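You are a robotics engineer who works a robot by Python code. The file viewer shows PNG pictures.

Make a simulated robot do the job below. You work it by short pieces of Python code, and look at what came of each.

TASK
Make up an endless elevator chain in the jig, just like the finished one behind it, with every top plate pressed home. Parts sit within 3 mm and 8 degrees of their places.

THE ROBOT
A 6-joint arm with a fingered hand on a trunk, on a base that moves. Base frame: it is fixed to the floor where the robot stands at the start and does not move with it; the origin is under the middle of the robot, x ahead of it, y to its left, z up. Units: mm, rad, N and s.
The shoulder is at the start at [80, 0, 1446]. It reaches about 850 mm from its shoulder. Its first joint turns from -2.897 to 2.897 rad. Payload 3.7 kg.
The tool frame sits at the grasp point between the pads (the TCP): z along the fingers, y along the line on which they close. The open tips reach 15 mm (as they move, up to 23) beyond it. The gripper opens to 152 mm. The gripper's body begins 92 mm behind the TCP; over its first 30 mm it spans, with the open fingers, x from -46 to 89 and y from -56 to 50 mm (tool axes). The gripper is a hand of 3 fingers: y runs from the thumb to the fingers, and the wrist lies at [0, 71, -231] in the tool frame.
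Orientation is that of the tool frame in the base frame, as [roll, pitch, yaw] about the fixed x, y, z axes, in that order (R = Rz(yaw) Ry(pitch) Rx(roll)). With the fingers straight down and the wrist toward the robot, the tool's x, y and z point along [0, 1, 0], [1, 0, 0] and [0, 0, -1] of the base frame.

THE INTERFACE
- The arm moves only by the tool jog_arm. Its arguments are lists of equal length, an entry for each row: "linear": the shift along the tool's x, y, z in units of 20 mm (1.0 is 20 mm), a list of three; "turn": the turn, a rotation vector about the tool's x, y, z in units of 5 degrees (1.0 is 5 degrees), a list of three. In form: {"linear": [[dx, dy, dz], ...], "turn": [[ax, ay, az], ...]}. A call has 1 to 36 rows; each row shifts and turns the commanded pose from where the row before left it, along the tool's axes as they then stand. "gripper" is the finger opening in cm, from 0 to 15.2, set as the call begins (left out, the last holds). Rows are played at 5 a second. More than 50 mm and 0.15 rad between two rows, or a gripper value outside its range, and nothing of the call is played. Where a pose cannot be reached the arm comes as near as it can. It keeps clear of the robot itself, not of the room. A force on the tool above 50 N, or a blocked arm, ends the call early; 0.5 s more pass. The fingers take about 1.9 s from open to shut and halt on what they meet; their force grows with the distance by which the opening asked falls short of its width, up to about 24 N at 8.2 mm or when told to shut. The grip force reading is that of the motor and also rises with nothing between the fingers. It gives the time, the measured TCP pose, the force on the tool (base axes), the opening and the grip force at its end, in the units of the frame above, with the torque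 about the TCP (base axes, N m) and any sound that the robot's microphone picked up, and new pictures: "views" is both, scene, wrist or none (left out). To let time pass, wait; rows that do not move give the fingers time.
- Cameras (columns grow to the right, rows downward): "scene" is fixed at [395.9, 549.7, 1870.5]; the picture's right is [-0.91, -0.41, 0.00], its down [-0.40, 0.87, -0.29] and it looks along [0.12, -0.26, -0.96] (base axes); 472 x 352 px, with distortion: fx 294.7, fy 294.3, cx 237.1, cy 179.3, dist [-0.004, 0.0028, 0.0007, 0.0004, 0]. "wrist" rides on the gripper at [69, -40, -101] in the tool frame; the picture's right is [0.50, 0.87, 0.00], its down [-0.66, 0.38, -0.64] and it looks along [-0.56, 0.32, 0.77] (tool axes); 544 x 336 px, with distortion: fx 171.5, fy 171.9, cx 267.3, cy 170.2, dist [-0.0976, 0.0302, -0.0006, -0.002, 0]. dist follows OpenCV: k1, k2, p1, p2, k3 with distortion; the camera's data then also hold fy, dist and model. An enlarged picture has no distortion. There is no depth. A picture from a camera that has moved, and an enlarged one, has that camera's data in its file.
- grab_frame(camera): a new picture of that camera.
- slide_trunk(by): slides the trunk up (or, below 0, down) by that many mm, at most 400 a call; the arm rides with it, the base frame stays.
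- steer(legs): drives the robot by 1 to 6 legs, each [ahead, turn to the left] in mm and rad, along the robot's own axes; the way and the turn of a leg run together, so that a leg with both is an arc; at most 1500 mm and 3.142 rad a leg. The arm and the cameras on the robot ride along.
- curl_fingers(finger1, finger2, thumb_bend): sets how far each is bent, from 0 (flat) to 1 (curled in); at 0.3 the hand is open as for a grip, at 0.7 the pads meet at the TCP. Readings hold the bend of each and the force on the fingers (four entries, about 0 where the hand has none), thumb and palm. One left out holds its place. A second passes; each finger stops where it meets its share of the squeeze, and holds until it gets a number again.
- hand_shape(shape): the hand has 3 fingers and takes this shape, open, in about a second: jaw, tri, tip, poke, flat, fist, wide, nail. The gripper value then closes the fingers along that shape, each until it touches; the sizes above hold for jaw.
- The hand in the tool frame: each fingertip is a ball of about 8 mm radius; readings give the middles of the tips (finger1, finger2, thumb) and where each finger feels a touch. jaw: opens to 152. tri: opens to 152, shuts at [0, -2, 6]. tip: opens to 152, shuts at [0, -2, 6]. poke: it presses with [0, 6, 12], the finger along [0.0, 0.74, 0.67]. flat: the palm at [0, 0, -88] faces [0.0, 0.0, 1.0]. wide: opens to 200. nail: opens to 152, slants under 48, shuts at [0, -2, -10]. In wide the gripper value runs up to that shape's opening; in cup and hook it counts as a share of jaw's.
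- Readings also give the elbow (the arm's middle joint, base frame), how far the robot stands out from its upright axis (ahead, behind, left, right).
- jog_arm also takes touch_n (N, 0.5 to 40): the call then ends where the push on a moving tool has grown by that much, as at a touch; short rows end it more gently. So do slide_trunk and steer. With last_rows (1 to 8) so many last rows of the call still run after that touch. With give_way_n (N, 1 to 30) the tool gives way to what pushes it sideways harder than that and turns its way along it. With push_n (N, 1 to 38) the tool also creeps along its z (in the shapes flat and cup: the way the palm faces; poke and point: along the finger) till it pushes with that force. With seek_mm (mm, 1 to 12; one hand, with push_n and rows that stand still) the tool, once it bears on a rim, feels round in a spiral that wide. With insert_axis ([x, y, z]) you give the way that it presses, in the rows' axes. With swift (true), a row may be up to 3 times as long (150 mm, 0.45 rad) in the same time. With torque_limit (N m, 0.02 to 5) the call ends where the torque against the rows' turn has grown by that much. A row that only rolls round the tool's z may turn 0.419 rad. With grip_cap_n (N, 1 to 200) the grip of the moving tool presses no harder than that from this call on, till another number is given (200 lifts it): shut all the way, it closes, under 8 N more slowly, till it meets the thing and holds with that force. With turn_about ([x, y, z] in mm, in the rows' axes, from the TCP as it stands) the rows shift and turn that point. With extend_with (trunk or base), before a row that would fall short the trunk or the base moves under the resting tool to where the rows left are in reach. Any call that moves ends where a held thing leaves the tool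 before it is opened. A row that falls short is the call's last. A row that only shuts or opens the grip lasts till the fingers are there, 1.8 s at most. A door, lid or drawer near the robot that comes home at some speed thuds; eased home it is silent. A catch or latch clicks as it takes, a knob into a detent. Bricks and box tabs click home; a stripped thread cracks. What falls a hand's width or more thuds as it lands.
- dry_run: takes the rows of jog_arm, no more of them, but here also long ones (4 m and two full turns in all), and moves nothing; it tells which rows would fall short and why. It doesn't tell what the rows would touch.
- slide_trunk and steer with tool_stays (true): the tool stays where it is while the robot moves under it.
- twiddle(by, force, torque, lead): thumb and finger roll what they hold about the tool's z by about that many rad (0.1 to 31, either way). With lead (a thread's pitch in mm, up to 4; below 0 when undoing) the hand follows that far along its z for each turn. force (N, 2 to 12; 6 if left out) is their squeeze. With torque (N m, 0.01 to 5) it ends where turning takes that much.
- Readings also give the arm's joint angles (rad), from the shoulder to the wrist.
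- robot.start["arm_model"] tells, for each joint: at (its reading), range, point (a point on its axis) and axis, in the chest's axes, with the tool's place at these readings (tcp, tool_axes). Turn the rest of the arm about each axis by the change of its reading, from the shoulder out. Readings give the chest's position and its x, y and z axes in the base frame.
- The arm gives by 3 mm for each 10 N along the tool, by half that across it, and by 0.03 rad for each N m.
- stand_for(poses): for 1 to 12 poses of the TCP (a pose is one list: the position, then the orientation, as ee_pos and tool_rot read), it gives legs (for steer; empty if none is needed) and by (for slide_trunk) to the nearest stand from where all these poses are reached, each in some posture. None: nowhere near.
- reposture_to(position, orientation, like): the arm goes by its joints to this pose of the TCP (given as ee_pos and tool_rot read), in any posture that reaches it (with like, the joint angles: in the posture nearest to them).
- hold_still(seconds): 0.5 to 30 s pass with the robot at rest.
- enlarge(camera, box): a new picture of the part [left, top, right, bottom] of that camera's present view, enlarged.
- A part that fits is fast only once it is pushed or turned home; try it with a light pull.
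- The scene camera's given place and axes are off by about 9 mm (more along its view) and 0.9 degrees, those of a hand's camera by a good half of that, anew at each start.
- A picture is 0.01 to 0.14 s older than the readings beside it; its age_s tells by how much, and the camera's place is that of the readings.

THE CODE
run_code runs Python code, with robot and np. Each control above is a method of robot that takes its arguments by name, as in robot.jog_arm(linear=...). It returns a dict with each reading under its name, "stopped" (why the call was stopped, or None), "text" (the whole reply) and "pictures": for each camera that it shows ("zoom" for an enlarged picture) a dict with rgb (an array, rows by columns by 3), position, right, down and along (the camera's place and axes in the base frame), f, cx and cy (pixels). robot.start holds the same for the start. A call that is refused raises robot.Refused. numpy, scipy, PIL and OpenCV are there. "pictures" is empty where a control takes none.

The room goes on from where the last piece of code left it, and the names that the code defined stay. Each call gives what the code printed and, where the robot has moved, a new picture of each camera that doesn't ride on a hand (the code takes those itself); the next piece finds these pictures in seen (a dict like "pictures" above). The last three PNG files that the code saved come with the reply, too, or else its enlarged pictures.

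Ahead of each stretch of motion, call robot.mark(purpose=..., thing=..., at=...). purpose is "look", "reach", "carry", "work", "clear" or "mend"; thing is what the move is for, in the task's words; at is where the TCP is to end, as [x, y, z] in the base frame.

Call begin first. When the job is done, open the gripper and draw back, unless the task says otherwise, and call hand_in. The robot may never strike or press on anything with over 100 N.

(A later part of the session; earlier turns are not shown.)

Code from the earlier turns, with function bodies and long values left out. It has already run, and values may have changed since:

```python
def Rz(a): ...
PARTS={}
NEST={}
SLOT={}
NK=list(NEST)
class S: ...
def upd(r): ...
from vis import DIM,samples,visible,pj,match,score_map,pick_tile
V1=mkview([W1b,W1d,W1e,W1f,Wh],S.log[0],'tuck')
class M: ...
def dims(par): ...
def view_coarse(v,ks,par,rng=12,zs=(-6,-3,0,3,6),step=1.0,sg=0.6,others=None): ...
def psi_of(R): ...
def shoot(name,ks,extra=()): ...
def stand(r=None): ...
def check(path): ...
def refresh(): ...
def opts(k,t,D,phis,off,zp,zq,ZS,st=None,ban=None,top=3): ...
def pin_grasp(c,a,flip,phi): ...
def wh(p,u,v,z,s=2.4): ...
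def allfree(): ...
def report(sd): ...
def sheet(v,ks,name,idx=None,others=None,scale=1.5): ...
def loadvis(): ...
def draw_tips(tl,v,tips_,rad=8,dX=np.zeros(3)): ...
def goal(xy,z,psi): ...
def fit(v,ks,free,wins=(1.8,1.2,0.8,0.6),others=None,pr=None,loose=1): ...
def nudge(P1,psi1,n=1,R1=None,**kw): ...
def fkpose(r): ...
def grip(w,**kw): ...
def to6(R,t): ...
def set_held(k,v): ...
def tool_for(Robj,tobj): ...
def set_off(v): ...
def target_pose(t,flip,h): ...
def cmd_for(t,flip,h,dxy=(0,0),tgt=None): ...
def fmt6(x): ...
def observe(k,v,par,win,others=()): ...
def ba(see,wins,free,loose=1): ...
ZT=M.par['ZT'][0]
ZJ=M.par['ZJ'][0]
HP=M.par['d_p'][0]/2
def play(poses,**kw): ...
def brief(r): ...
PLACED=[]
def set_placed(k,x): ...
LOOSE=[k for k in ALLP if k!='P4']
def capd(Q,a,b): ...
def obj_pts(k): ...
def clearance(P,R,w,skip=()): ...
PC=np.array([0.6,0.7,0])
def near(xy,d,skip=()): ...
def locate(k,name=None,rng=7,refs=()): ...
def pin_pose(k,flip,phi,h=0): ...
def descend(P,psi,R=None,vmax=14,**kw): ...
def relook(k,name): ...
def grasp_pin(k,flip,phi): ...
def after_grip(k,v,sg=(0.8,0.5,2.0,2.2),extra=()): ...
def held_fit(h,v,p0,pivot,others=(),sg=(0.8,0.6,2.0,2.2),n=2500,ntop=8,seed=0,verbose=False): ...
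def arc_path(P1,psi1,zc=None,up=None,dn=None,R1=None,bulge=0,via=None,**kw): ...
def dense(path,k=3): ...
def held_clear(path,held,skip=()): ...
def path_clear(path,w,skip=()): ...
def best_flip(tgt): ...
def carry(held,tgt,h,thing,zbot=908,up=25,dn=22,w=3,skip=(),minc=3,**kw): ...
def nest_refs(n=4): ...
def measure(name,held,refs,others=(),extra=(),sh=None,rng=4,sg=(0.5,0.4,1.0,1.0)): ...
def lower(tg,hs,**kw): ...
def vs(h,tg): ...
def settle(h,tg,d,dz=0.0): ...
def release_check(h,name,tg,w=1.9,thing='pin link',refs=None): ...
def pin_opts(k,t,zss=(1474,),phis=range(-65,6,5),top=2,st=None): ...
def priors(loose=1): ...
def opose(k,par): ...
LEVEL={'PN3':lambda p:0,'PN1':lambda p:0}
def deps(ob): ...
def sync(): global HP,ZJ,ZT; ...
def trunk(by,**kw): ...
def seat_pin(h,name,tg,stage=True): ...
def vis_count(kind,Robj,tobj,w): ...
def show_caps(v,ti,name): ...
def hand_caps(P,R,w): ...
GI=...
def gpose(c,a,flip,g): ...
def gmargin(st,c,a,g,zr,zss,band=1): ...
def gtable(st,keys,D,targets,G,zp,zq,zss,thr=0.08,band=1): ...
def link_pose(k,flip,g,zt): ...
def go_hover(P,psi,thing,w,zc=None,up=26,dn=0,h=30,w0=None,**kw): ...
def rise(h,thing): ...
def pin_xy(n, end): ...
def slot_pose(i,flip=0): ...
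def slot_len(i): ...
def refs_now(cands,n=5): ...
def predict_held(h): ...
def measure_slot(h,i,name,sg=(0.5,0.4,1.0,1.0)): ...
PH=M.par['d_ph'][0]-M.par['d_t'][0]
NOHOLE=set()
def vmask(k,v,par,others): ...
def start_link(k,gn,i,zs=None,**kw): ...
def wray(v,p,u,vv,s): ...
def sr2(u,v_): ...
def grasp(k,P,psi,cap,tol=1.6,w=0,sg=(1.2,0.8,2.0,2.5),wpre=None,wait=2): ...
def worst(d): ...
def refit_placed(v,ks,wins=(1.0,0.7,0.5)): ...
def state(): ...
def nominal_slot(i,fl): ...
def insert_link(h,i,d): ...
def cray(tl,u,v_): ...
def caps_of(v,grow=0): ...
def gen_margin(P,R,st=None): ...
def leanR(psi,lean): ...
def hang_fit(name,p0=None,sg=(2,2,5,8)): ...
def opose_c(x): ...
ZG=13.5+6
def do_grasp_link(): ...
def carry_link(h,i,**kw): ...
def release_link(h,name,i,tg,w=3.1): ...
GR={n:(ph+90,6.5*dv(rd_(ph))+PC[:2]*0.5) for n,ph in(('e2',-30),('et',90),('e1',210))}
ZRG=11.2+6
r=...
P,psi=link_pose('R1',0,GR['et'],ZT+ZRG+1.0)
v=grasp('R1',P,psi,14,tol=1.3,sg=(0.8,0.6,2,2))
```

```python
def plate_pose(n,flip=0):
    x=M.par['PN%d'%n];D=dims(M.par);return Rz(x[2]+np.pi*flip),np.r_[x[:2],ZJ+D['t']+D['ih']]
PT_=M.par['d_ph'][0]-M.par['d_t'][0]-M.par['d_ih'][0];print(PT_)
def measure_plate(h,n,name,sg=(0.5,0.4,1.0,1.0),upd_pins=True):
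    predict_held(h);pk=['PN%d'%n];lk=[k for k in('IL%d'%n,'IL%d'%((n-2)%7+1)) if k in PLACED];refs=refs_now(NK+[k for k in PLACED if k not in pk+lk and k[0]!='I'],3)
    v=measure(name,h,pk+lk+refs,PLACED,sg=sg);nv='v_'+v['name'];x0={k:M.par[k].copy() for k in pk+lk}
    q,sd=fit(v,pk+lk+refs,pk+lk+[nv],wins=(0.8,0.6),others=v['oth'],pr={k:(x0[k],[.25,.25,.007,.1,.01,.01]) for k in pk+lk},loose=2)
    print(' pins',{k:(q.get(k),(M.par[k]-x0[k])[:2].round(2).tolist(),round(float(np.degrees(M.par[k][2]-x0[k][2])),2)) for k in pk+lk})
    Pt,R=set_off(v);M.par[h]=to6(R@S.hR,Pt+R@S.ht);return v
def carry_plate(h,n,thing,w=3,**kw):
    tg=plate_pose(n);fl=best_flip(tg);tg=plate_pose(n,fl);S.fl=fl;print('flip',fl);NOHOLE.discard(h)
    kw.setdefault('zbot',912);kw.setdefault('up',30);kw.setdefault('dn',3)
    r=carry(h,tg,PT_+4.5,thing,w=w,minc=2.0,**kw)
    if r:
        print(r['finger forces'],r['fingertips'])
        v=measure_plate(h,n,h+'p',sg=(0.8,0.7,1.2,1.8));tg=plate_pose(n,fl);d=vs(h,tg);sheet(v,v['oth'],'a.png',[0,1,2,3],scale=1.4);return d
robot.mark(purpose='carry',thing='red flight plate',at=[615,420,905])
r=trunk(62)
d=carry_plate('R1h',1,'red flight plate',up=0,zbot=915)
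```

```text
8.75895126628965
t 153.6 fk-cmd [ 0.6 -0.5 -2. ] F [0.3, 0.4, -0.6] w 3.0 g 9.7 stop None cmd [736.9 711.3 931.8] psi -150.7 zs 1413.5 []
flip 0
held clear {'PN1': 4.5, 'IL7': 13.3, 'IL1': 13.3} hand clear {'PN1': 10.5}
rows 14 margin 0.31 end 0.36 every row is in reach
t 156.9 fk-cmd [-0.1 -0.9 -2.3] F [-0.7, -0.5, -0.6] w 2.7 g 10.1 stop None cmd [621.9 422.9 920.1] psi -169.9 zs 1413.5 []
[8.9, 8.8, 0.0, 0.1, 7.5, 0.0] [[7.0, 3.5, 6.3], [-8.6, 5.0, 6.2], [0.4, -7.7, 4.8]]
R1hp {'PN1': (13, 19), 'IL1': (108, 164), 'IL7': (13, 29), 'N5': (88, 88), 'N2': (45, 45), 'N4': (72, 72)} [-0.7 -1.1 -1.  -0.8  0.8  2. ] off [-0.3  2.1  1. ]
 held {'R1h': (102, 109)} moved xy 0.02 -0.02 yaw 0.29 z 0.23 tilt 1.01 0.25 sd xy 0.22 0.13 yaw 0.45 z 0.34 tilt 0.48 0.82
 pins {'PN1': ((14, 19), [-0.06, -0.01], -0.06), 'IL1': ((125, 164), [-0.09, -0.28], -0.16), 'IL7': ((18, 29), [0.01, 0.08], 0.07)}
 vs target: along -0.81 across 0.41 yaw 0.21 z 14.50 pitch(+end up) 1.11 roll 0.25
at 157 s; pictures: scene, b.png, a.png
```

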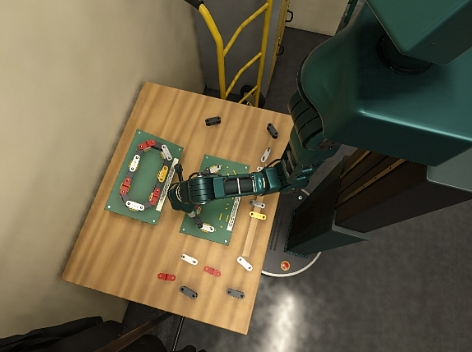

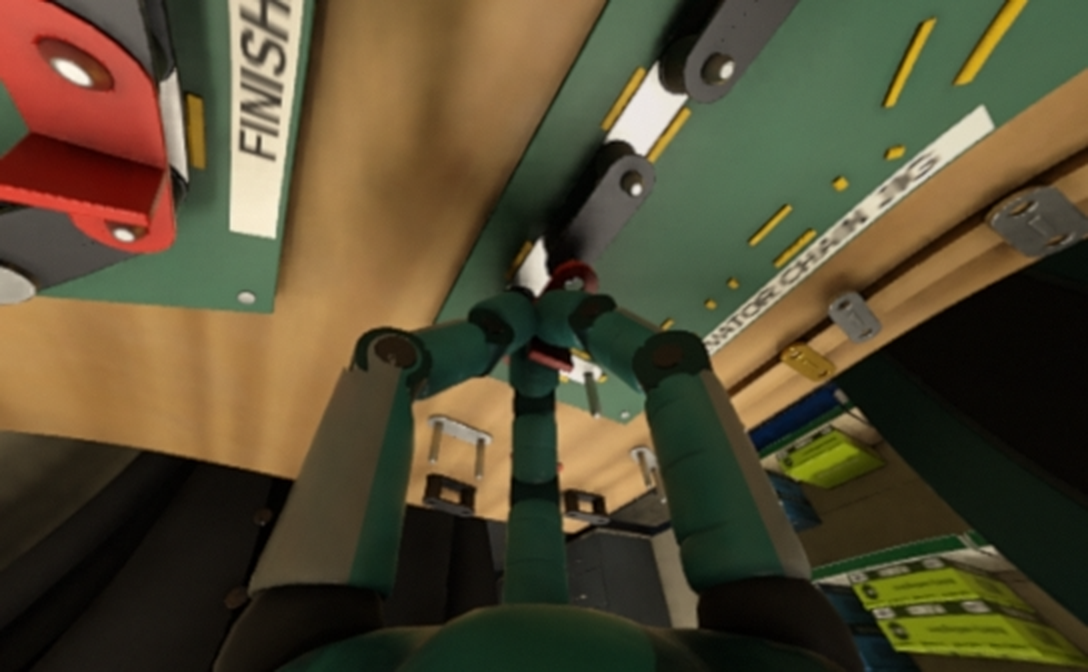

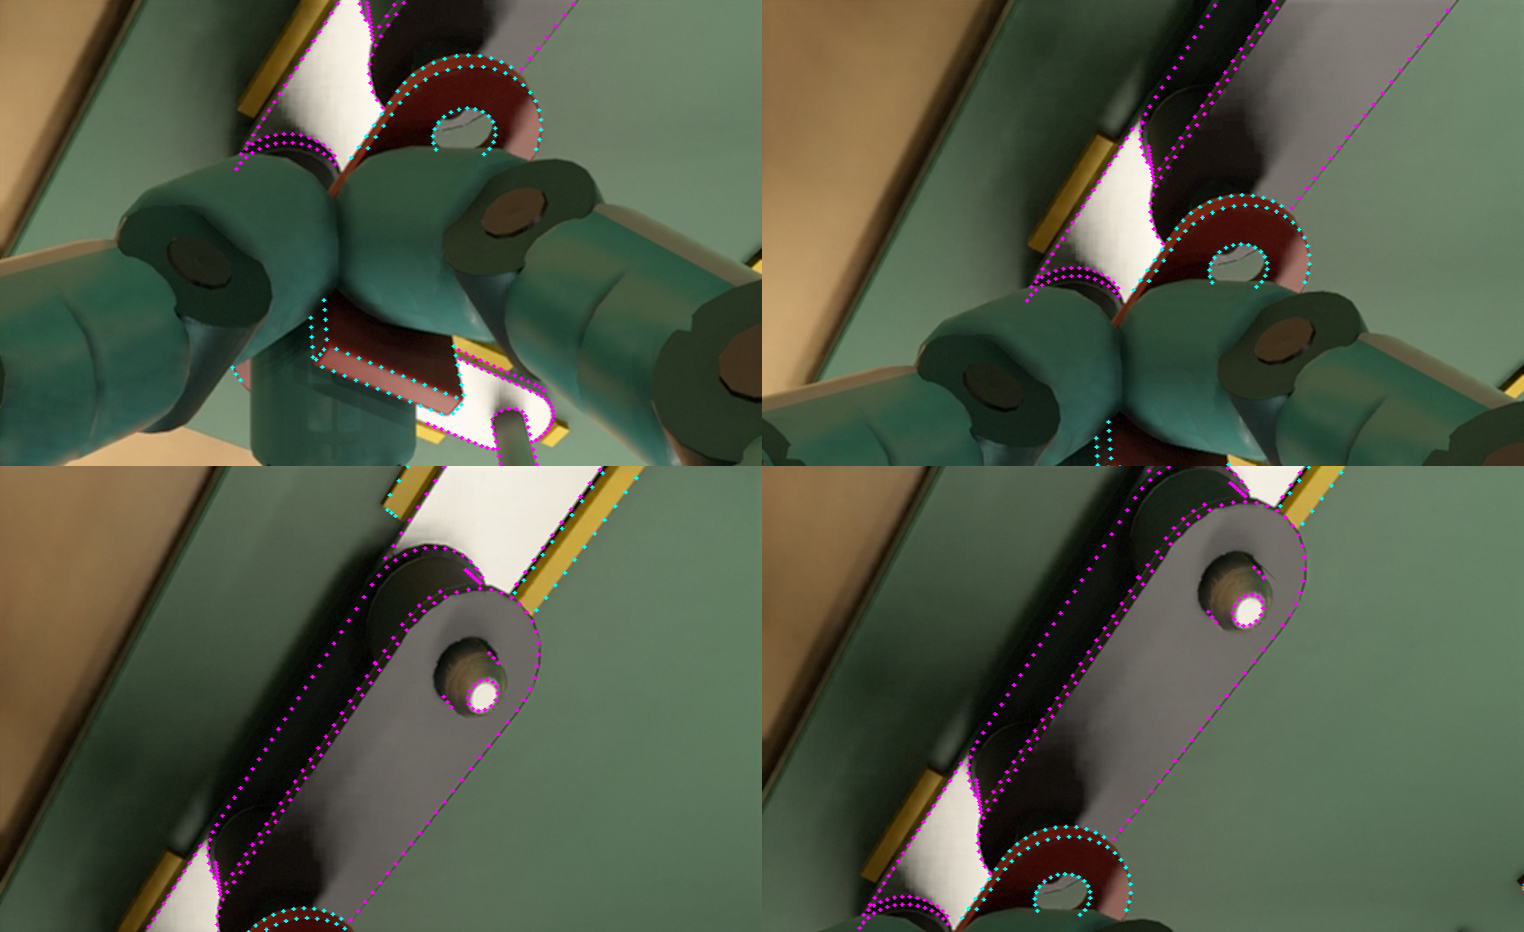

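```python
h='R1h';n=1;tg=plate_pose(n,S.fl)
r=lower(tg,(PT_+3.8,PT_+2,PT_+0.7),touch_n=3)
v=measure_plate(h,n,h+'s');tg=plate_pose(n,S.fl);d=vs(h,tg)
if worst(d)<1.0 and not r['stopped']:
    r=lower(tg,(d[3]-0.7,d[3]-2,6,4.5,3,1.8,0.8,0),touch_n=3);print(r['text'][-400:])
    NOHOLE.add(h);v=measure_plate(h,n,h+'t');d=vs(h,tg)
sheet(v,v['oth'],'a.png',[0],scale=2)
```

```text
t 158.0 fk-cmd [-0.2 -0.2 -1.4] F [0.1, -0.4, -0.1] w 2.7 g 10.0 stop None cmd [622.1 424.1 915.1] psi -170.2 zs 1413.5 []
R1hs {'PN1': (14, 19), 'IL1': (119, 165), 'IL7': (14, 22), 'N5': (88, 88), 'N2': (43, 43), 'PN7': (111, 122)} [ 0.4 -0.6  1.1  0.5  0.   0.6] off [0.1 1.9 0.3]
 held {'R1h': (105, 109)} moved xy 0.04 -0.11 yaw 0.09 z 0.21 tilt -0.27 0.09 sd xy 0.22 0.13 yaw 0.44 z 0.33 tilt 0.48 0.72
 pins {'PN1': ((12, 19), [-0.1, -0.02], -0.05), 'IL1': ((115, 162), [0.01, -0.11], -0.02), 'IL7': ((13, 22), [0.04, 0.03], 0.04)}
 vs target: along 0.45 across 0.16 yaw -0.10 z 10.24 pitch(+end up) -0.04 roll 0.17
t 160.2 fk-cmd [0. 0. 0.] F [-0.1, 0.6, 0.9] w 3.1 g 13.3 stop stopped in row 8: the force on the tool changed by as much as was asked; the commanded pose now lies on the row's line, as far along as the tool got cmd [622.6 422.8 905.9] psi -170.3 zs 1413.5 []
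travel left (down, up): [-775.0, 65.0]
robot x, y, heading: [290.4, 232.8, 0.16]
stands out: [425.0, 268.0, 304.0, 304.0]
chest position: [290.4, 236.2, 1413.5]
chest axes: [[0.9877, 0.1564, 0.0001], [-0.1564, 0.9877, -0.0001], [-0.0001, 0.0001, 1.0]]
stopped in row 8: the force on the tool changed by as much as was asked; the commanded pose now lies on the row's line, as far along as the tool got
R1ht {'PN1': (18, 38), 'IL1': (136, 186), 'N5': (88, 88), 'PN2': (68, 111), 'N2': (43, 43)} [ 0.2 -1.1 -0.2  0.7 -0.9  0.5] off [-0.2  1.7 -0.9]
 held {'R1h': (83, 93)} moved xy 0.35 0.07 yaw -0.31 z 0.19 tilt -0.17 -1.92 sd xy 0.27 0.16 yaw 0.51 z 0.30 tilt 0.45 0.83
 pins {'PN1': ((19, 39), [0.04, 0.03], -0.06), 'IL1': ((139, 187), [0.07, -0.05], -0.12), 'IL7': (None, [0.0, 0.0], 0.0)}
 vs target: along -0.66 across -0.90 yaw -0.45 z 2.36 pitch(+end up) -0.68 roll -1.70
at 160 s; pictures: scene, a.png
```

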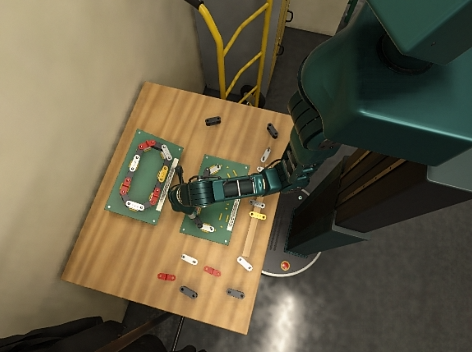

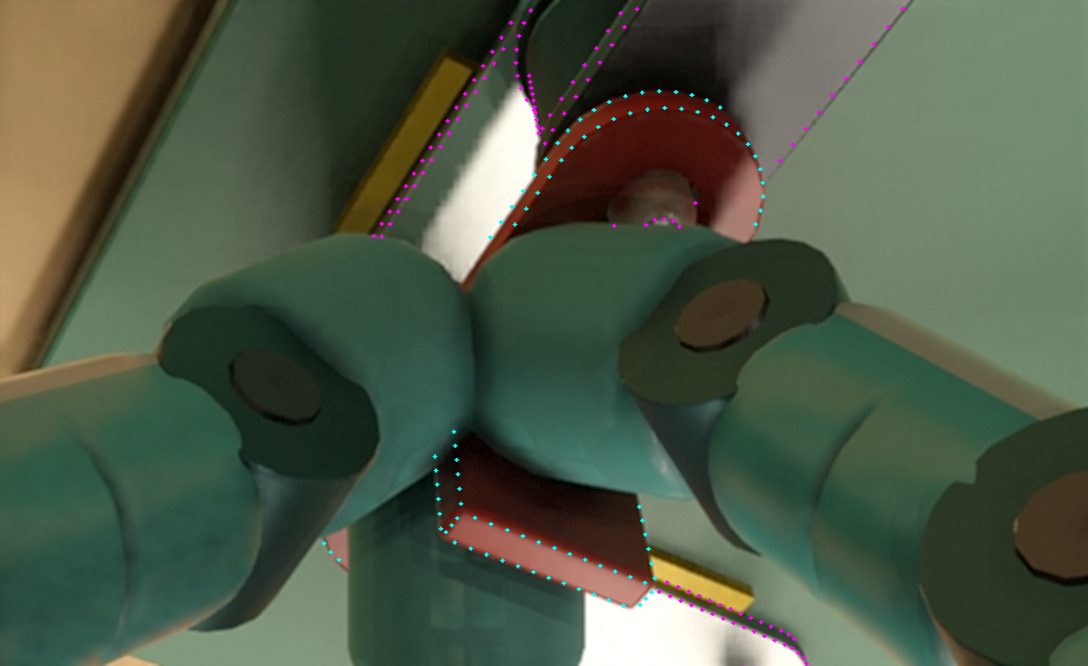

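```python
def press(F,n=7,**kw):
    z0=fkpose(S.last)[0][2]
    r=robot.jog_arm(linear=[[0,0,0]]*n,turn=[[0,0,0]]*n,push_n=F,**kw);upd(r);S.P,S.R=fkpose(r)
    print('dz %.1f'%(S.P[2]-z0),{k:r.get(k) for k in('clock','contact_force','mean force','moment','finger forces','fingertips','touch','stopped')},[l for l in r['text'].split('\n') if l.split(':')[0] not in KEYS]);return r
KEYS={l.split(':')[0] for x in S.log[:12] for l in x['text'].split('\n')};print(KEYS)
robot.mark(purpose='work',thing='red flight plate',at=(S.P-[0,0,2]).tolist())
r=press(22)
v=measure_plate(h,n,h+'u',sg=(0.6,1.2,1,1.5));d=vs(h,tg);sheet(v,v['oth'],'a.png',[0],scale=2)
```

```text
{'fingertips', 'chest axes', "joints allow a turn about the tool's z of", 'chest position', 'elbow', 'robot x, y, heading', 'bend', 'tool_rot', 'shape', 'touch', 'joint angles', 'contact_force', 'finger forces', 'trunk travel left (down, up)', 'grasp_force', 'moment', 'grip_width', 'stands out', 'mean force', 'clock', 'ee_pos'}
dz -0.6 {'clock': 161.7, 'contact_force': [-2.4, -0.4, 22.7], 'mean force': [-1.0, 0.79, 16.55], 'moment': [-0.08, 0.13, 0.03], 'finger forces': [24.3, 22.3, 0.1, 0.0, 12.2, 0.1], 'fingertips': [[5.8, 4.0, 5.1], [-8.4, 5.7, 4.3], [0.4, -7.7, 4.8]], 'touch': [[3.1, 2.0, 9.2], [-5.4, 3.0, 8.2], [0.0, -1.7, 4.7]], 'stopped': None} ['heard: snap']
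R1hu {'PN1': (18, 31), 'IL1': (133, 181), 'N5': (88, 88), 'PN2': (70, 111), 'N2': (43, 43)} [ 0.  -1.7 -0.3 -1.1  0.2 -0.4] off [-0.2  1.6  0.8]
 held {'R1h': (79, 94)} moved xy -0.41 0.01 yaw -0.26 z 1.42 tilt -0.86 1.43 sd xy 0.28 0.17 yaw 0.52 z 0.33 tilt 0.47 0.89
 pins {'PN1': ((18, 28), [-0.05, -0.0], -0.01), 'IL1': ((137, 185), [0.09, 0.02], -0.22), 'IL7': (None, [0.0, 0.0], 0.0)}
 vs target: along -0.47 across -1.62 yaw -0.72 z 1.32 pitch(+end up) -0.97 roll -0.65
at 162 s; pictures: scene, a.png
```

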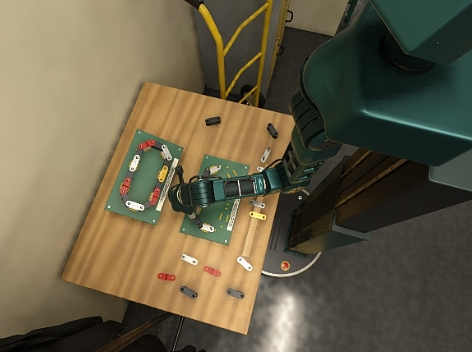

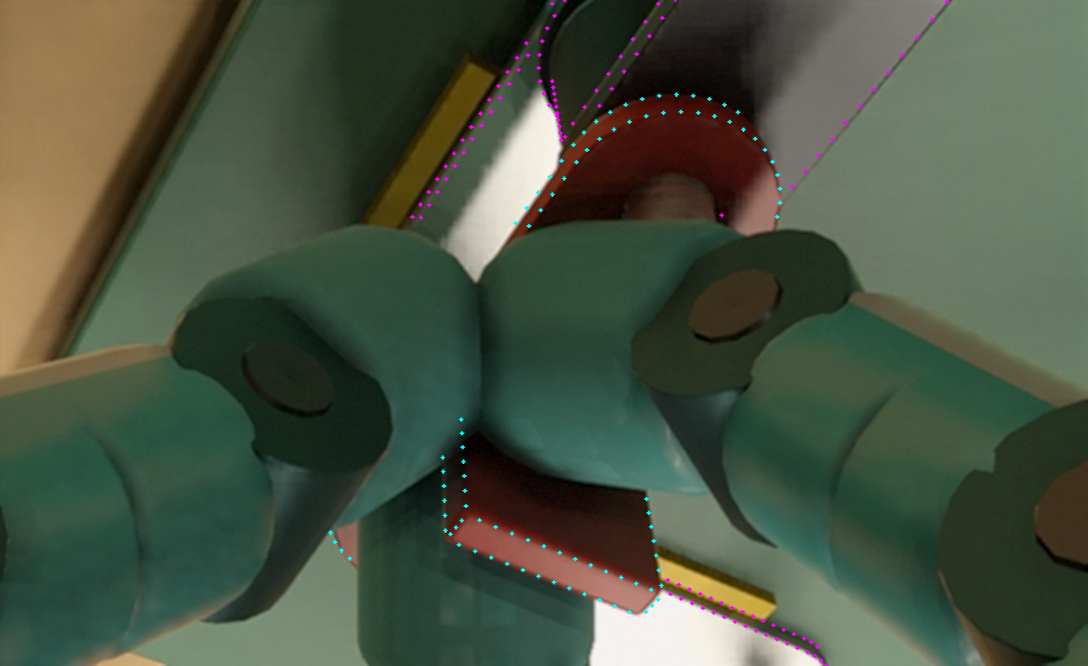

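```python
import inspect, os
import types
fs=[(n,f) for n,f in globals().items() if isinstance(f,types.FunctionType) and not n.startswith('_')]
out=[]
for n,f in fs:
    try: out.append(n+str(inspect.signature(f)))
    except Exception as e: out.append(n)
print('; '.join(out))
print(os.listdir('.'))
```

```text
save(p, name, scale=1); zoom(cam, box); scene_tiles(x0=55, x1=305, y0=75, y1=340); proj(p, P); ray(p, u, v); hit(p, u, v, z); ortho(T, z, xr, yr, s); tri(rays); sray(u, v); rotm(a, t); fk(q, full=False); Rz(a); Rt(psi); ik(P, R, q0, it=30); ika(P, R); okq(q, m=0.05); least_squares(fun, x0, jac='2-point', bounds=(-inf, inf), method='trf', ftol=1e-08, xtol=1e-08, gtol=1e-08, x_scale=None, loss='linear', f_scale=1.0, diff_step=None, tr_solver=None, tr_options=None, jac_sparsity=None, max_nfev=None, verbose=0, args=(), kwargs=None, callback=None, workers=None); res(x, pr=False); s2w(u, v, z, X=None); c2w(u, v, z); dv(a); rpy(R); pose(p, z, psi); wrap(a, p=6.283185307179586); margin_v(stand, P, psi); mm(stand, xy, psi, z0, z1, band); dvv(a); table(stand, keys, targets, D, phis, off, z0, z1, band, standp=None); bott(M); key(t); Rof(r); rows_for(poses, P=None, R=None); chest(r=None); ease(n); upd(r); brief(r); play(poses, **kw); solve_soft(p, r, q0, C, CR, m=0.02); mk(tau); mk2(tau); sr(u, v); wr(p, u, v, s=2); undist_ray(p, u, v); thumbpt(p, u, v, xo, Rc, Pc); side_tab(c, a, st, phis, off, z0, z1, ZS, band=1); plan(st, keys, D, targets, phis, off, zp, zq, ZS, ban=None); banP(S1, ph); probe(p, psi); mats(st, keys, D, targets, phis, off, zp, zq, ZS, ban=None); sim_legs(legs, x); goal(xy, z, psi); resync(r); samples(kind, D, cam, sil=False); visible(W, cam, objs, caps, D, me=None); pj(tile, Rc, oc, W); match(tiles, Rc, oc, W, T, win, thr=3.0, pol=0); score_map(tiles, Rc,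 oc, Ws, Ts, sg); pick_tile(tiles, Rc, oc, W); mkview(tiles, rd, name); jig_geom(J, p); KIND(k); dims(par); opose(k, par); cpose(v, par); caps_of(v, grow=0); osamp(k, v, par, cp=None); vmask(k, v, par, others); observe(k, v, par, win, others=()); ores(ob, par); deps(ob); solve(obs, par, free, prior, it=3, sig=0.25); coarse(k, v, par, rng=6, arng=6, others=(), step=0.75, sg=0.4); overlay(v, ks, par, ti, name, scale=2, others=None, obs=None); view_coarse(v, ks, par, rng=12, zs=(-6, -3, 0, 3, 6), step=1.0, sg=0.6, others=None); priors(loose=1); ba(see, wins, free, loose=1); tool_of(v, par=None); psi_of(R); boxes_for(W, Pt, Rt_, pad=8); shoot(name, ks, extra=()); wide(v, ks, name, box=None, others=None, scale=2); stand(r=None); retime(Ps, psis, vmax=36, wmax=0.13, acc=11, vend=3); arc_path(P1, psi1, zc=None, up=None, dn=None, R1=None, bulge=0, via=None, **kw); check(path); refresh(); opts(k, t, D, phis, off, zp, zq, ZS, st=None, ban=None, top=3); pin_grasp(c, a, flip, phi); wh(p, u, v, z, s=2.4); allfree(); report(sd); sheet(v, ks, name, idx=None, others=None, scale=1.5); loadvis(); sdf(kind, D, Q); draw_tips(tl, v, tips_, rad=8, dX=array([0., 0., 0.])); set_off(v); fit(v, ks, free, wins=(1.8, 1.2, 0.8, 0.6), others=None, pr=None, loose=1); nudge(P1, psi1, n=1, R1=None, **kw); fkpose(r); grip(w, **kw); to6(R, t); set_held(k, v); tool_for(Robj, tobj); target_pose(t, flip, h); cmd_for(t, flip, h, dxy=(0, 0), tgt=None); measure(name, held, refs, others=(), extra=(), sh=None, rng=4, sg=(0.5, 0.4, 1.0, 1.0)); fmt6(x); set_placed(k, x); hand_caps(P, R, w); capd(Q, a, b); obj_pts(k); clearance(P, R, w, skip=()); near(xy, d, skip=()); locate(k, name=None, rng=7, refs=()); pin_pose(k, flip, phi, h=0); go_hover(P, psi, thing, w, zc=None, up=26, dn=0, h=30, w0=None, **kw); descend(P, psi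, R=None, vmax=14, **kw); relook(k, name); after_grip(k, v, sg=(0.8, 0.5, 2.0, 2.2), extra=()); grasp_pin(k, flip, phi); held_fit(h, v, p0, pivot, others=(), sg=(0.8, 0.6, 2.0, 2.2), n=2500, ntop=8, seed=0, verbose=False); dense(path, k=3); held_clear(path, held, skip=()); path_clear(path, w, skip=()); best_flip(tgt); carry(held, tgt, h, thing, zbot=908, up=25, dn=22, w=3, skip=(), minc=3, **kw); nest_refs(n=4); lower(tg, hs, **kw); vs(h, tg); settle(h, tg, d, dz=0.0); release_check(h, name, tg, w=1.9, thing='pin link', refs=None); pin_opts(k, t, zss=(1474,), phis=range(-65, 6, 5), top=2, st=None); sync(); trunk(by, **kw); seat_pin(h, name, tg, stage=True); vis_count(kind, Robj, tobj, w); show_caps(v, ti, name); gpose(c, a, flip, g); gmargin(st, c, a, g, zr, zss, band=1); gtable(st, keys, D, targets, G, zp, zq, zss, thr=0.08, band=1); link_pose(k, flip, g, zt); rise(h, thing); grasp(k, P, psi, cap, tol=1.6, w=0, sg=(1.2, 0.8, 2.0, 2.5), wpre=None, wait=2); pin_xy(n, end); slot_pose(i, flip=0); slot_len(i); refs_now(cands, n=5); predict_held(h); measure_slot(h, i, name, sg=(0.5, 0.4, 1.0, 1.0)); release_link(h, name, i, tg, w=3.1); start_link(k, gn, i, zs=None, **kw); wray(v, p, u, vv, s); sr2(u, v_); carry_link(h, i, **kw); worst(d); insert_link(h, i, d); refit_placed(v, ks, wins=(1.0, 0.7, 0.5)); state(); nominal_slot(i, fl); do_grasp_link(); cray(tl, u, v_); gen_margin(P, R, st=None); leanR(psi, lean); hang_fit(name, p0=None, sg=(2, 2, 5, 8)); opose_c(x); plate_pose(n, flip=0); measure_plate(h, n, name, sg=(0.5, 0.4, 1.0, 1.0), upd_pins=True); carry_plate(h, n, thing, w=3, **kw); press(F, n=7, **kw)
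['now.json', '.link', '.new', 'a.png', '.mark', 'c.png', '.shown', 'vis.py', 'printed.txt', '__pycache__', 'pics', 'b.png']
at 162 s; pictures: none, as the robot has not moved
```

```python
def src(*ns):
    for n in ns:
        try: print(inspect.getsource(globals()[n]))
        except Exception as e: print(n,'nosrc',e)
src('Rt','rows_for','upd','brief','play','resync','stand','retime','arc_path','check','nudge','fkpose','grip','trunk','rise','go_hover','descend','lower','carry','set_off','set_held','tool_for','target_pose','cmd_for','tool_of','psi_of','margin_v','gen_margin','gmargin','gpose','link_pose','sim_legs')
```

```text
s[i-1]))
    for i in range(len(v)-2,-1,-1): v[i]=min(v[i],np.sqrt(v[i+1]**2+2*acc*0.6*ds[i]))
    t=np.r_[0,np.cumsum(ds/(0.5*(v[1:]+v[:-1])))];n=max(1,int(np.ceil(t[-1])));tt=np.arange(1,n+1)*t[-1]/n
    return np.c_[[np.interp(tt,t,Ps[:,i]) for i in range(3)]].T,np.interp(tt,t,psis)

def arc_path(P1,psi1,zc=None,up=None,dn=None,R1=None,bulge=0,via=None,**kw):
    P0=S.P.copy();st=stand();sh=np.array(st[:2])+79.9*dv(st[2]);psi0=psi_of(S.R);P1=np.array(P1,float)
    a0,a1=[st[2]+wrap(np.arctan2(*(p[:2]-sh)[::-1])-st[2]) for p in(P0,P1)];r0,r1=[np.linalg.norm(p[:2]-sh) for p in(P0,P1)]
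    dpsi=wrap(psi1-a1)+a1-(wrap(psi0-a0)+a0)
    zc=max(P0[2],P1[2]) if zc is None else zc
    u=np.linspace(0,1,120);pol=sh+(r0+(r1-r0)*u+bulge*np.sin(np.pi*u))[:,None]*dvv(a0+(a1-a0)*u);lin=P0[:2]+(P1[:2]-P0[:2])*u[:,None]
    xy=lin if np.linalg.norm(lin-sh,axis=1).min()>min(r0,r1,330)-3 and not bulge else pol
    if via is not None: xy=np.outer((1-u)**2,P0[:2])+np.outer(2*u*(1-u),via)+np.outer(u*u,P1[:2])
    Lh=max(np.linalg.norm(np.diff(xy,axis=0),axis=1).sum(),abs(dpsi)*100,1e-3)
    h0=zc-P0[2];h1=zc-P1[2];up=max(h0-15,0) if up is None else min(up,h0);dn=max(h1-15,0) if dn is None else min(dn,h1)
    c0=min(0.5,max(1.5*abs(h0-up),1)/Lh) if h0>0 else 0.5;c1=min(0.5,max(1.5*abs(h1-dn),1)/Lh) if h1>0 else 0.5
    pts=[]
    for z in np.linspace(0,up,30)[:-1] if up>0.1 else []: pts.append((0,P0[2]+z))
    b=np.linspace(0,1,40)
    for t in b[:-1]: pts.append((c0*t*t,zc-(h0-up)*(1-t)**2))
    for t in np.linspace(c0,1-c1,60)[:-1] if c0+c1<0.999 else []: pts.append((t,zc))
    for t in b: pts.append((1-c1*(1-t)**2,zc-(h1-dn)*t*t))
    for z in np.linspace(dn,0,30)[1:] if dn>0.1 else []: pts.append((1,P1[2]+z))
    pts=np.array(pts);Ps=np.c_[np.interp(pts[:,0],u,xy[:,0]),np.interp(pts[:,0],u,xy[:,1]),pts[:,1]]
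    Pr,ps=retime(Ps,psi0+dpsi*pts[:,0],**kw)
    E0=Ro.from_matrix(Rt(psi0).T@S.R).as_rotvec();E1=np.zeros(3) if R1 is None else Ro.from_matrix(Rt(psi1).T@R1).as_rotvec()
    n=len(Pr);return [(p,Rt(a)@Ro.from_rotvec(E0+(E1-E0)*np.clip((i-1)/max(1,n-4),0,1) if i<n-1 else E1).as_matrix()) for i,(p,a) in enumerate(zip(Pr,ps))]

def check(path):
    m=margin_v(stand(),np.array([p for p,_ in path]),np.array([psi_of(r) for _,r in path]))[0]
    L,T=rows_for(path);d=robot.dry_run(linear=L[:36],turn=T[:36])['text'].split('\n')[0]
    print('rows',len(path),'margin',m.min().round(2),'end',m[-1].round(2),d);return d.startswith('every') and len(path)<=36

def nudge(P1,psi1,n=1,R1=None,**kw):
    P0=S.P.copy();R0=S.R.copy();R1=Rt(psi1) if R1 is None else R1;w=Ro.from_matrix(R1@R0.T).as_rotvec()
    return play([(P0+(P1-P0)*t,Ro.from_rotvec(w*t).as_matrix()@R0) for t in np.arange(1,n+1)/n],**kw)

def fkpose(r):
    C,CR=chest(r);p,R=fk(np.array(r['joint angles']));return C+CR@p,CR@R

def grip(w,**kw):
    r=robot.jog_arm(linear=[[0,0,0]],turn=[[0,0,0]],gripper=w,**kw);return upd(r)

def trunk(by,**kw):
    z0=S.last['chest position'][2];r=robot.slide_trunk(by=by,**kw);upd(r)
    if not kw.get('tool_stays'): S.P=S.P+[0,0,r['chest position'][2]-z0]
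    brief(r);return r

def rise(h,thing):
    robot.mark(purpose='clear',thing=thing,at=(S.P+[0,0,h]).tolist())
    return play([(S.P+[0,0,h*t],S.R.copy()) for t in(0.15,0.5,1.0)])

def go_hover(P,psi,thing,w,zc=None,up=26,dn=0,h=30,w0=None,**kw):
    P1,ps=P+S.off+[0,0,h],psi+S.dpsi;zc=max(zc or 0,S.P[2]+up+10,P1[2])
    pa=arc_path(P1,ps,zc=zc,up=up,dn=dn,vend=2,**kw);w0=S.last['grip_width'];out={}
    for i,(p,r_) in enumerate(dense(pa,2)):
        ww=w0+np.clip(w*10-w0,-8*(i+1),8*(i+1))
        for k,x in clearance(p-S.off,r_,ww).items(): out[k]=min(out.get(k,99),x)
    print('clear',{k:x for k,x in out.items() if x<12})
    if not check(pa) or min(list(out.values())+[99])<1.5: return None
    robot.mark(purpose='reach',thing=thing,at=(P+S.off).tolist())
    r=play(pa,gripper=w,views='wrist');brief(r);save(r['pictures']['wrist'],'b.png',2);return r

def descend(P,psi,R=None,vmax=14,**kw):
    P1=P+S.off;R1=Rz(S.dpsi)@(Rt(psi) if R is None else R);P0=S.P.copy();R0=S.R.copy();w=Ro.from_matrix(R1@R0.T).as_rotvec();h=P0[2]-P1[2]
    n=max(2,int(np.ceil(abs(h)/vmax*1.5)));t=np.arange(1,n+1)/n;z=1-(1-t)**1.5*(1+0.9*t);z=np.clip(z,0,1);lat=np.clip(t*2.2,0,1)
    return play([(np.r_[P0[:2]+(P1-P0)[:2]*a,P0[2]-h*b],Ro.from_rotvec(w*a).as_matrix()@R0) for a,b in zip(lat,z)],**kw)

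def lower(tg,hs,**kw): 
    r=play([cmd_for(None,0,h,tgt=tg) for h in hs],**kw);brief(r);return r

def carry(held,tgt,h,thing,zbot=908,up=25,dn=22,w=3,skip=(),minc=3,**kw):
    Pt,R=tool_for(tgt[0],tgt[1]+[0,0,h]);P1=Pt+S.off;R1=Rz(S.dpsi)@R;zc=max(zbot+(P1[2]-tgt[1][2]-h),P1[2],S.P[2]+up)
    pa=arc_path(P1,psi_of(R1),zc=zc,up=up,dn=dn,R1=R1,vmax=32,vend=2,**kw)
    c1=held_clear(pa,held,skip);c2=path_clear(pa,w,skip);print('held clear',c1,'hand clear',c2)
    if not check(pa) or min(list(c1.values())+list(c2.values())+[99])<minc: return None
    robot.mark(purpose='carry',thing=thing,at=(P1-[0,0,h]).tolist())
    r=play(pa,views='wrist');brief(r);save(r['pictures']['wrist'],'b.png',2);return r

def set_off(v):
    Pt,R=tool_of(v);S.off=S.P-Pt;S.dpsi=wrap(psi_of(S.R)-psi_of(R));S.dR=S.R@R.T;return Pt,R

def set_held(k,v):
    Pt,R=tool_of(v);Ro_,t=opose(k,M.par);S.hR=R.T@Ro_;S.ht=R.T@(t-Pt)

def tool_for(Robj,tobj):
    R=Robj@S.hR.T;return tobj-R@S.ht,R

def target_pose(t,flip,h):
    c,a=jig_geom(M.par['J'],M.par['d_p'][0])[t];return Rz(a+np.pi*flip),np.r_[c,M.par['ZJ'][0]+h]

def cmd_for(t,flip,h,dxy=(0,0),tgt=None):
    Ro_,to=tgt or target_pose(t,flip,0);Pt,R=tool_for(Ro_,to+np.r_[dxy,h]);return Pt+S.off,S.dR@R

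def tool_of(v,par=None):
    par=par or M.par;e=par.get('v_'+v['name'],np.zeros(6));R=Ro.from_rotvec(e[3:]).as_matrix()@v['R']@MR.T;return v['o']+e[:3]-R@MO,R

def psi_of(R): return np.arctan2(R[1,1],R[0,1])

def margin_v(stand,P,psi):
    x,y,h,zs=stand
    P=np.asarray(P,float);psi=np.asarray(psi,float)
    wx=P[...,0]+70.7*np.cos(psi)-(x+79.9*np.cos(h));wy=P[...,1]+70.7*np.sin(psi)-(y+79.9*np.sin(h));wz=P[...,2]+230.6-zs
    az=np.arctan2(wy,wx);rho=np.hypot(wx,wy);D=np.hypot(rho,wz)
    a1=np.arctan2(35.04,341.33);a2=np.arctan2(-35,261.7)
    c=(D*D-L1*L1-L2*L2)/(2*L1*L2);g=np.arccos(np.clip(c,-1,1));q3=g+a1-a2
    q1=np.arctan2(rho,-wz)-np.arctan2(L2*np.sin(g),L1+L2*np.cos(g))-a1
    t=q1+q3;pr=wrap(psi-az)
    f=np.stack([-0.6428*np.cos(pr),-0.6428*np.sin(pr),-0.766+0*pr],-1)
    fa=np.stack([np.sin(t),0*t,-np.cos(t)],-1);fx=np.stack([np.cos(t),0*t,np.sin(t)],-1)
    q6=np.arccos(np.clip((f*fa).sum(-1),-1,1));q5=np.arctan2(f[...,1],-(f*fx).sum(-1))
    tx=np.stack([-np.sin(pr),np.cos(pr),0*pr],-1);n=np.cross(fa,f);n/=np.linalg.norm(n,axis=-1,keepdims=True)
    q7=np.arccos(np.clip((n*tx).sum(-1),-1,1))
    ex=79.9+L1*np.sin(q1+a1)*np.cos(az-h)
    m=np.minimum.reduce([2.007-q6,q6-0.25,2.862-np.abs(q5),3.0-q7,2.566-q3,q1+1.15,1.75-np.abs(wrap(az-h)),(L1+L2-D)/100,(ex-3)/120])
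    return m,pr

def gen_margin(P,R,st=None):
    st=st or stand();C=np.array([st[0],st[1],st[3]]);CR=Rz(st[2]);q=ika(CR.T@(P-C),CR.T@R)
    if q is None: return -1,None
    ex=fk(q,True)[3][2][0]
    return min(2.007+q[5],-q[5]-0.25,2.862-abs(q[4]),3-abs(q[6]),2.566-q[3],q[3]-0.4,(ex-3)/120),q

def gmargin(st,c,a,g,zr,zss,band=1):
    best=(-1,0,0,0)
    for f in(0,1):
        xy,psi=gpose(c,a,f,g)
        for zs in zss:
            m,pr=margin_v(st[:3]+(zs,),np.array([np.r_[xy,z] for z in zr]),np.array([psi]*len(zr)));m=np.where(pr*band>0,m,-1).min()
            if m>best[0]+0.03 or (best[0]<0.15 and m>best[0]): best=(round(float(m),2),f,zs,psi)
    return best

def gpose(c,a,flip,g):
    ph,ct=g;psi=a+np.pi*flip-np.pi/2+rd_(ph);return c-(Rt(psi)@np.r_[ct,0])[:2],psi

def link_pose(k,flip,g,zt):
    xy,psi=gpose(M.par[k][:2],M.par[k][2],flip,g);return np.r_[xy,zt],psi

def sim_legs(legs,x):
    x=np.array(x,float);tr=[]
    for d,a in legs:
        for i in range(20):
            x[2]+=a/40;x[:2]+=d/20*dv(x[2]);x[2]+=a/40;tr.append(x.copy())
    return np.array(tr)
at 162 s; pictures: none, as the robot has not moved
```

```python
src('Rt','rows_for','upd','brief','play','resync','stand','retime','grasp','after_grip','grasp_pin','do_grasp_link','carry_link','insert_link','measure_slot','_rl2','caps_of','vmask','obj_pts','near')
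print(GI,GR,PC,HP,PH,PT_,ZG,ZRG,ZT,ZJ);print(dims(M.par));print(LOOSE,PLACED,list(LEVEL),NOHOLE)
print({k:(PARTS[k][0].round(1).tolist(),round(np.degrees(PARTS[k][1]),1)) for k in LOOSE});print({k:(v[0].round(1).tolist(),round(np.degrees(v[1]),1)) for k,v in {**NEST,**SLOT}.items()})
```

```text
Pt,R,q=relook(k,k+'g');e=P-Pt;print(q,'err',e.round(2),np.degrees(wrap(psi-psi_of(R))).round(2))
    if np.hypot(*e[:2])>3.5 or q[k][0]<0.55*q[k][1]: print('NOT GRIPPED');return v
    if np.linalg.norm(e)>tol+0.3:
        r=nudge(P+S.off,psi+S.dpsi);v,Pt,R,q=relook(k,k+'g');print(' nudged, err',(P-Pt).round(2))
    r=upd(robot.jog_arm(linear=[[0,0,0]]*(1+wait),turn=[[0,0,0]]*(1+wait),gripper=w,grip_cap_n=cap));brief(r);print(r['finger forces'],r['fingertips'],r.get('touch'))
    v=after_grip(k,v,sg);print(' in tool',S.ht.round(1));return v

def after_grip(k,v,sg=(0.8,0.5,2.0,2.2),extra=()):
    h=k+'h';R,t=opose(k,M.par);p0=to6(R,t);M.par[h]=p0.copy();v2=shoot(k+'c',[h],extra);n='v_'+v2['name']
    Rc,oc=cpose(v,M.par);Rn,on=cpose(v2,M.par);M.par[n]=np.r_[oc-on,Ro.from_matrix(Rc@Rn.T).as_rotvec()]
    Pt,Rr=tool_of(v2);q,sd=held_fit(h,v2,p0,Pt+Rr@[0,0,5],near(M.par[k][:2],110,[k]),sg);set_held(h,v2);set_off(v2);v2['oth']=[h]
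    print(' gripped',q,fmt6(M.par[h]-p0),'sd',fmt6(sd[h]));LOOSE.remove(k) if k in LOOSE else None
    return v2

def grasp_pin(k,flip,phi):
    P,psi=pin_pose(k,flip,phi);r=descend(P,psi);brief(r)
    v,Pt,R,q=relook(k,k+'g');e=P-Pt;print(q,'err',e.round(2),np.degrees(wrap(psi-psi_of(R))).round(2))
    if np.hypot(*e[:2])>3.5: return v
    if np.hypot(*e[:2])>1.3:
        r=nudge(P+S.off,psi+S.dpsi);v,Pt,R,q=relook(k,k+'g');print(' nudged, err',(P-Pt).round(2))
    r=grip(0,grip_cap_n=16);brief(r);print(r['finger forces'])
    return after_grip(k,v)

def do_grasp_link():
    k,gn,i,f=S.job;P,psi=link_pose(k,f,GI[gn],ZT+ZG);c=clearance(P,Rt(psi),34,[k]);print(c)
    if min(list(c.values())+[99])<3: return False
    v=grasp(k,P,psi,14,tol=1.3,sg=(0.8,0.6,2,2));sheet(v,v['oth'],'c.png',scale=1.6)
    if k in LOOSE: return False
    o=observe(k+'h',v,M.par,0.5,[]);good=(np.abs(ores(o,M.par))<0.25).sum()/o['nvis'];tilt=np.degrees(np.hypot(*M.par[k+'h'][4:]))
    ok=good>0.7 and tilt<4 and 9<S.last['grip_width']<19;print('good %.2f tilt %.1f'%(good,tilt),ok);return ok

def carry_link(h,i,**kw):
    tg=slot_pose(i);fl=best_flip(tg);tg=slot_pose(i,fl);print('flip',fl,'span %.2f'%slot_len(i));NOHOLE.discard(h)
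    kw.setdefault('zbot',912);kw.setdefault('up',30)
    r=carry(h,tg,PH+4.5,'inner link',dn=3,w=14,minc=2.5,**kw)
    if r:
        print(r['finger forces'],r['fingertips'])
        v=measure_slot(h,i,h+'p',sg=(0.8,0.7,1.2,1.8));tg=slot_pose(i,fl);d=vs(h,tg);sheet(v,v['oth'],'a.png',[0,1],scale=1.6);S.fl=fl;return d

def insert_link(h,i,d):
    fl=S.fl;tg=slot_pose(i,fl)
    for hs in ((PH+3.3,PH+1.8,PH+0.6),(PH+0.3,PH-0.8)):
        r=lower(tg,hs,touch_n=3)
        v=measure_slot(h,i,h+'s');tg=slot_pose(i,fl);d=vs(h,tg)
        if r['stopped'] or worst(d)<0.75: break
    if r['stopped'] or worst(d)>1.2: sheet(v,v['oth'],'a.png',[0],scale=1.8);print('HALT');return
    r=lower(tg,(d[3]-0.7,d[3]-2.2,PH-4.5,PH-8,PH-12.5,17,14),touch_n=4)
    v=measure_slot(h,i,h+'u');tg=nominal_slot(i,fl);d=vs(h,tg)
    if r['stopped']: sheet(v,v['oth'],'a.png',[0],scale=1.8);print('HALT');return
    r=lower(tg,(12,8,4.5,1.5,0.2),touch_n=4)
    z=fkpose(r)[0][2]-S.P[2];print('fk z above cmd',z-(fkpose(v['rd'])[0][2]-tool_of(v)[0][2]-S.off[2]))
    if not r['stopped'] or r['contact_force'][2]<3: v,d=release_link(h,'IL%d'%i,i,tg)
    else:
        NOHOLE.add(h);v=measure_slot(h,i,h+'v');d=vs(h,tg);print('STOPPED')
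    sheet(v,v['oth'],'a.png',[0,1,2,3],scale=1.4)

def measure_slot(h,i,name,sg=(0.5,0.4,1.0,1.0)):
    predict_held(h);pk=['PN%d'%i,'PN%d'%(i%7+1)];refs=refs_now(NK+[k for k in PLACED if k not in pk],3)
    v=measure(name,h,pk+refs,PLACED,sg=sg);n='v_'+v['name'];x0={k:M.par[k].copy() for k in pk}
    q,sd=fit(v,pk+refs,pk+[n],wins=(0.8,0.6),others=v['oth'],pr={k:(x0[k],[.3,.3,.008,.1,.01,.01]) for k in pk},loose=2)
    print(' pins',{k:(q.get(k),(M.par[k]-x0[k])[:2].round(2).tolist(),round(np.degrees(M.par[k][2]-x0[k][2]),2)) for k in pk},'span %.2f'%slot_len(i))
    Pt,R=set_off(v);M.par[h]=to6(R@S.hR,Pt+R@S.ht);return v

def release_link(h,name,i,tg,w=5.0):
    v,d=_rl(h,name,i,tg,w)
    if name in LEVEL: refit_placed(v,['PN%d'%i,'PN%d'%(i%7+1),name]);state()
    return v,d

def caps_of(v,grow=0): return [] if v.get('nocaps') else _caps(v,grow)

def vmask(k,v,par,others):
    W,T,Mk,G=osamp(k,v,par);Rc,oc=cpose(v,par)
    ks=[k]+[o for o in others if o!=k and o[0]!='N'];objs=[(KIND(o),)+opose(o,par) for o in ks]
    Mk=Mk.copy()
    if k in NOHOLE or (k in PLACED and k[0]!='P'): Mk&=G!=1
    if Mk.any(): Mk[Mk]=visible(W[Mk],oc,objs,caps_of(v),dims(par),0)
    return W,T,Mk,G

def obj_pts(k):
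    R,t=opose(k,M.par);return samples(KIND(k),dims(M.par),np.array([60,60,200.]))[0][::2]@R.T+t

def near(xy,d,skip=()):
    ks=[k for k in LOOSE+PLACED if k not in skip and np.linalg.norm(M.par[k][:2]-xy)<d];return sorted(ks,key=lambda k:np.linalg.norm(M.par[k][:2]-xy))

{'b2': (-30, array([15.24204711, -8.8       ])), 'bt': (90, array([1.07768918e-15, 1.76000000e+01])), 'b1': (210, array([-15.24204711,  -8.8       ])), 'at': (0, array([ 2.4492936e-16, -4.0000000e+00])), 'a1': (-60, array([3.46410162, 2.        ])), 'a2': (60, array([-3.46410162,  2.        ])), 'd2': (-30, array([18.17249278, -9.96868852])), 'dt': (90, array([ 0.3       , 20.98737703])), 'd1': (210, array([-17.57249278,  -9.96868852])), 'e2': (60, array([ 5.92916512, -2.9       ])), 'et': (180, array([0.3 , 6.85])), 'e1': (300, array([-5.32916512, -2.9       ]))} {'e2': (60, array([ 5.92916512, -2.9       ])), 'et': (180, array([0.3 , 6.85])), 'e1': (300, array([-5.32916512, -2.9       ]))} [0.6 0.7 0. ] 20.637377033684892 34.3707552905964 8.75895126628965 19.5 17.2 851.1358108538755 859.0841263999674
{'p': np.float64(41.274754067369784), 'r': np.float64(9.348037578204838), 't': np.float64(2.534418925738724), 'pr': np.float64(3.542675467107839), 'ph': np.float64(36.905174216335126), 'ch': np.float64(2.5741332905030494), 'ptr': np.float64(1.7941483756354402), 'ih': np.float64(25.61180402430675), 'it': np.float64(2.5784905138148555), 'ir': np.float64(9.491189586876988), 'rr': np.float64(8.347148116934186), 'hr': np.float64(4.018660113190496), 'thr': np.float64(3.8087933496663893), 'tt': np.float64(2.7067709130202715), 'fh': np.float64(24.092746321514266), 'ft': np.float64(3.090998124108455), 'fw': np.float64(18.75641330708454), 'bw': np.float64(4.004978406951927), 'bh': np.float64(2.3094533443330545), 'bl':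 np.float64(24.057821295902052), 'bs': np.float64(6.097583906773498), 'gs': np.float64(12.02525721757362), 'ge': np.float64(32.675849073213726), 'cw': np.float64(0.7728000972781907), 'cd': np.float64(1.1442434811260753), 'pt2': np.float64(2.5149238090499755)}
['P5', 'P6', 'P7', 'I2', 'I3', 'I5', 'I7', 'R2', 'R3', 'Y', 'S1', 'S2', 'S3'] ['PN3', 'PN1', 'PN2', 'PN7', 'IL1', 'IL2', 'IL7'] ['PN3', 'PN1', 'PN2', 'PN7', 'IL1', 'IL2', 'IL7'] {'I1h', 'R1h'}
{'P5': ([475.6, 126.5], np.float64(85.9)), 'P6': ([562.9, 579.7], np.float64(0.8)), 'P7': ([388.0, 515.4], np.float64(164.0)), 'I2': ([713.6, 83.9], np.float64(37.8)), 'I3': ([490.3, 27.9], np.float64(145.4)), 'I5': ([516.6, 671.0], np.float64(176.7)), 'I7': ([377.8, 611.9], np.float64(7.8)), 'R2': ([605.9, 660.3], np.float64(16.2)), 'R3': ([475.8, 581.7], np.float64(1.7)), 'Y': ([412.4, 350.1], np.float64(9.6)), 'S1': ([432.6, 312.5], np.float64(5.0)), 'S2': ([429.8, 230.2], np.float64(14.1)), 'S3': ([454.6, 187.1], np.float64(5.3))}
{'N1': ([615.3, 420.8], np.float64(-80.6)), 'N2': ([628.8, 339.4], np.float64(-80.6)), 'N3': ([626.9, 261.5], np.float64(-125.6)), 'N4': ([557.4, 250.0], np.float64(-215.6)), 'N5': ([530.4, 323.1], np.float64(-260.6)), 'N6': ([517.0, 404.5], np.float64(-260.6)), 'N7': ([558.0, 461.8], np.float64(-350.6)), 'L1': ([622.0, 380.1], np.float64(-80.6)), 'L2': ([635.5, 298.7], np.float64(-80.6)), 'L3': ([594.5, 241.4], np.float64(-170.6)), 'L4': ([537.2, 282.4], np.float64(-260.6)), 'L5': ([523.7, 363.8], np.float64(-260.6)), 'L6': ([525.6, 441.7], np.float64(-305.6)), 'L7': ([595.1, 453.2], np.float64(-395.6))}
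at 162 s; pictures: none, as the robot has not moved
```

```python
robot.mark(purpose='clear',thing='red flight plate',at=(S.P+[0,0,35]).tolist())
r=upd(robot.jog_arm(linear=[[0,0,-0.17],[0,0,-0.15]],turn=[[0,0,0]]*2));S.P,S.R=fkpose(r);brief(r);print(r['finger forces'],r['fingertips'])
```

```text
t 162.5 fk-cmd [0. 0. 0.] F [1.2, 2.0, 5.8] w 3.7 g 13.7 stop None cmd [623.3 424.5 905. ] psi -170.3 zs 1414.2 []
[15.3, 16.7, 0.1, 0.0, 11.2, 0.1] [[5.8, 4.0, 5.1], [-8.4, 5.7, 4.3], [-0.4, -7.1, 5.7]]
at 162 s; pictures: scene
```

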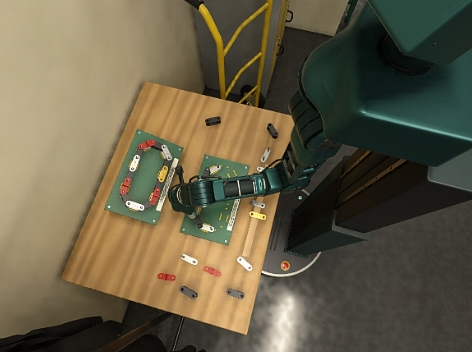

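```python
r=upd(robot.jog_arm(linear=[[0,0,-0.15],[0,0,-0.1]],turn=[[0,0,0]]*2,gripper=2.0));S.P,S.R=fkpose(r);brief(r);print(r['finger forces'],r['fingertips'])
S.held=None
def plate_check(n,name,kind='R'):
    tg=plate_pose(n,S.fl);p0=to6(*tg);LEVEL.pop(name,None);M.par[name]=p0.copy();NOHOLE.add(name)
    pk=['PN%d'%n];lk=[k for k in('IL%d'%n,'IL%d'%((n-2)%7+1)) if k in PLACED]
    if name not in PLACED: PLACED.append(name)
    refs=refs_now(NK+[k for k in PLACED if k not in pk+lk+[name] and k[0]!='I'],3)
    v=shoot(name+'r',[name]+pk+lk+refs);oth=list(dict.fromkeys([name]+refs+PLACED));nv='v_'+v['name']
    d=view_coarse(v,refs+pk+lk,M.par,3,(-2,-1,0,1,2),sg=0.4,others=oth);M.par[nv][:3]-=d
    q=fit(v,refs+pk+lk,[nv],wins=(1.2,0.8,0.6),loose=2,others=oth)[0];set_off(v);print(q,'off',S.off.round(1))
    q2,sd=held_fit(name,v,p0,tg[1],[o for o in oth if o!=name],(0.5,0.9,0.7,1.2),n=1200);print(q2,fmt6(sd[name]));d=vs(name,tg);v['oth']=oth
    return v,d
v,d=plate_check(1,'RN1');sheet(v,v['oth'],'a.png',[0,1,2,3],scale=1.6)
```

```text
t 163.3 fk-cmd [0. 0. 0.] F [-0.1, 0.9, -0.3] w 8.7 g 0.1 stop None cmd [623.8 421.1 905.9] psi -170.3 zs 1413.8 []
[0.1, 0.4, 0.1, 0.0, 0.0, 0.0] [[8.5, 4.6, 6.0], [-11.5, 6.6, 5.6], [-0.1, -11.0, 5.2]]
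{'N5': (88, 88), 'PN2': (85, 110), 'N2': (43, 43), 'PN1': (24, 30), 'IL1': (139, 189)} off [ 1.2  0.7 -0.9]
{'RN1': (97, 106)} xy 0.16 0.17 yaw 0.23 z 0.32 tilt 0.40 0.47
 vs target: along -0.37 across -0.22 yaw 1.01 z 1.81 pitch(+end up) -0.12 roll 0.11
at 163 s; pictures: scene, a.png
```

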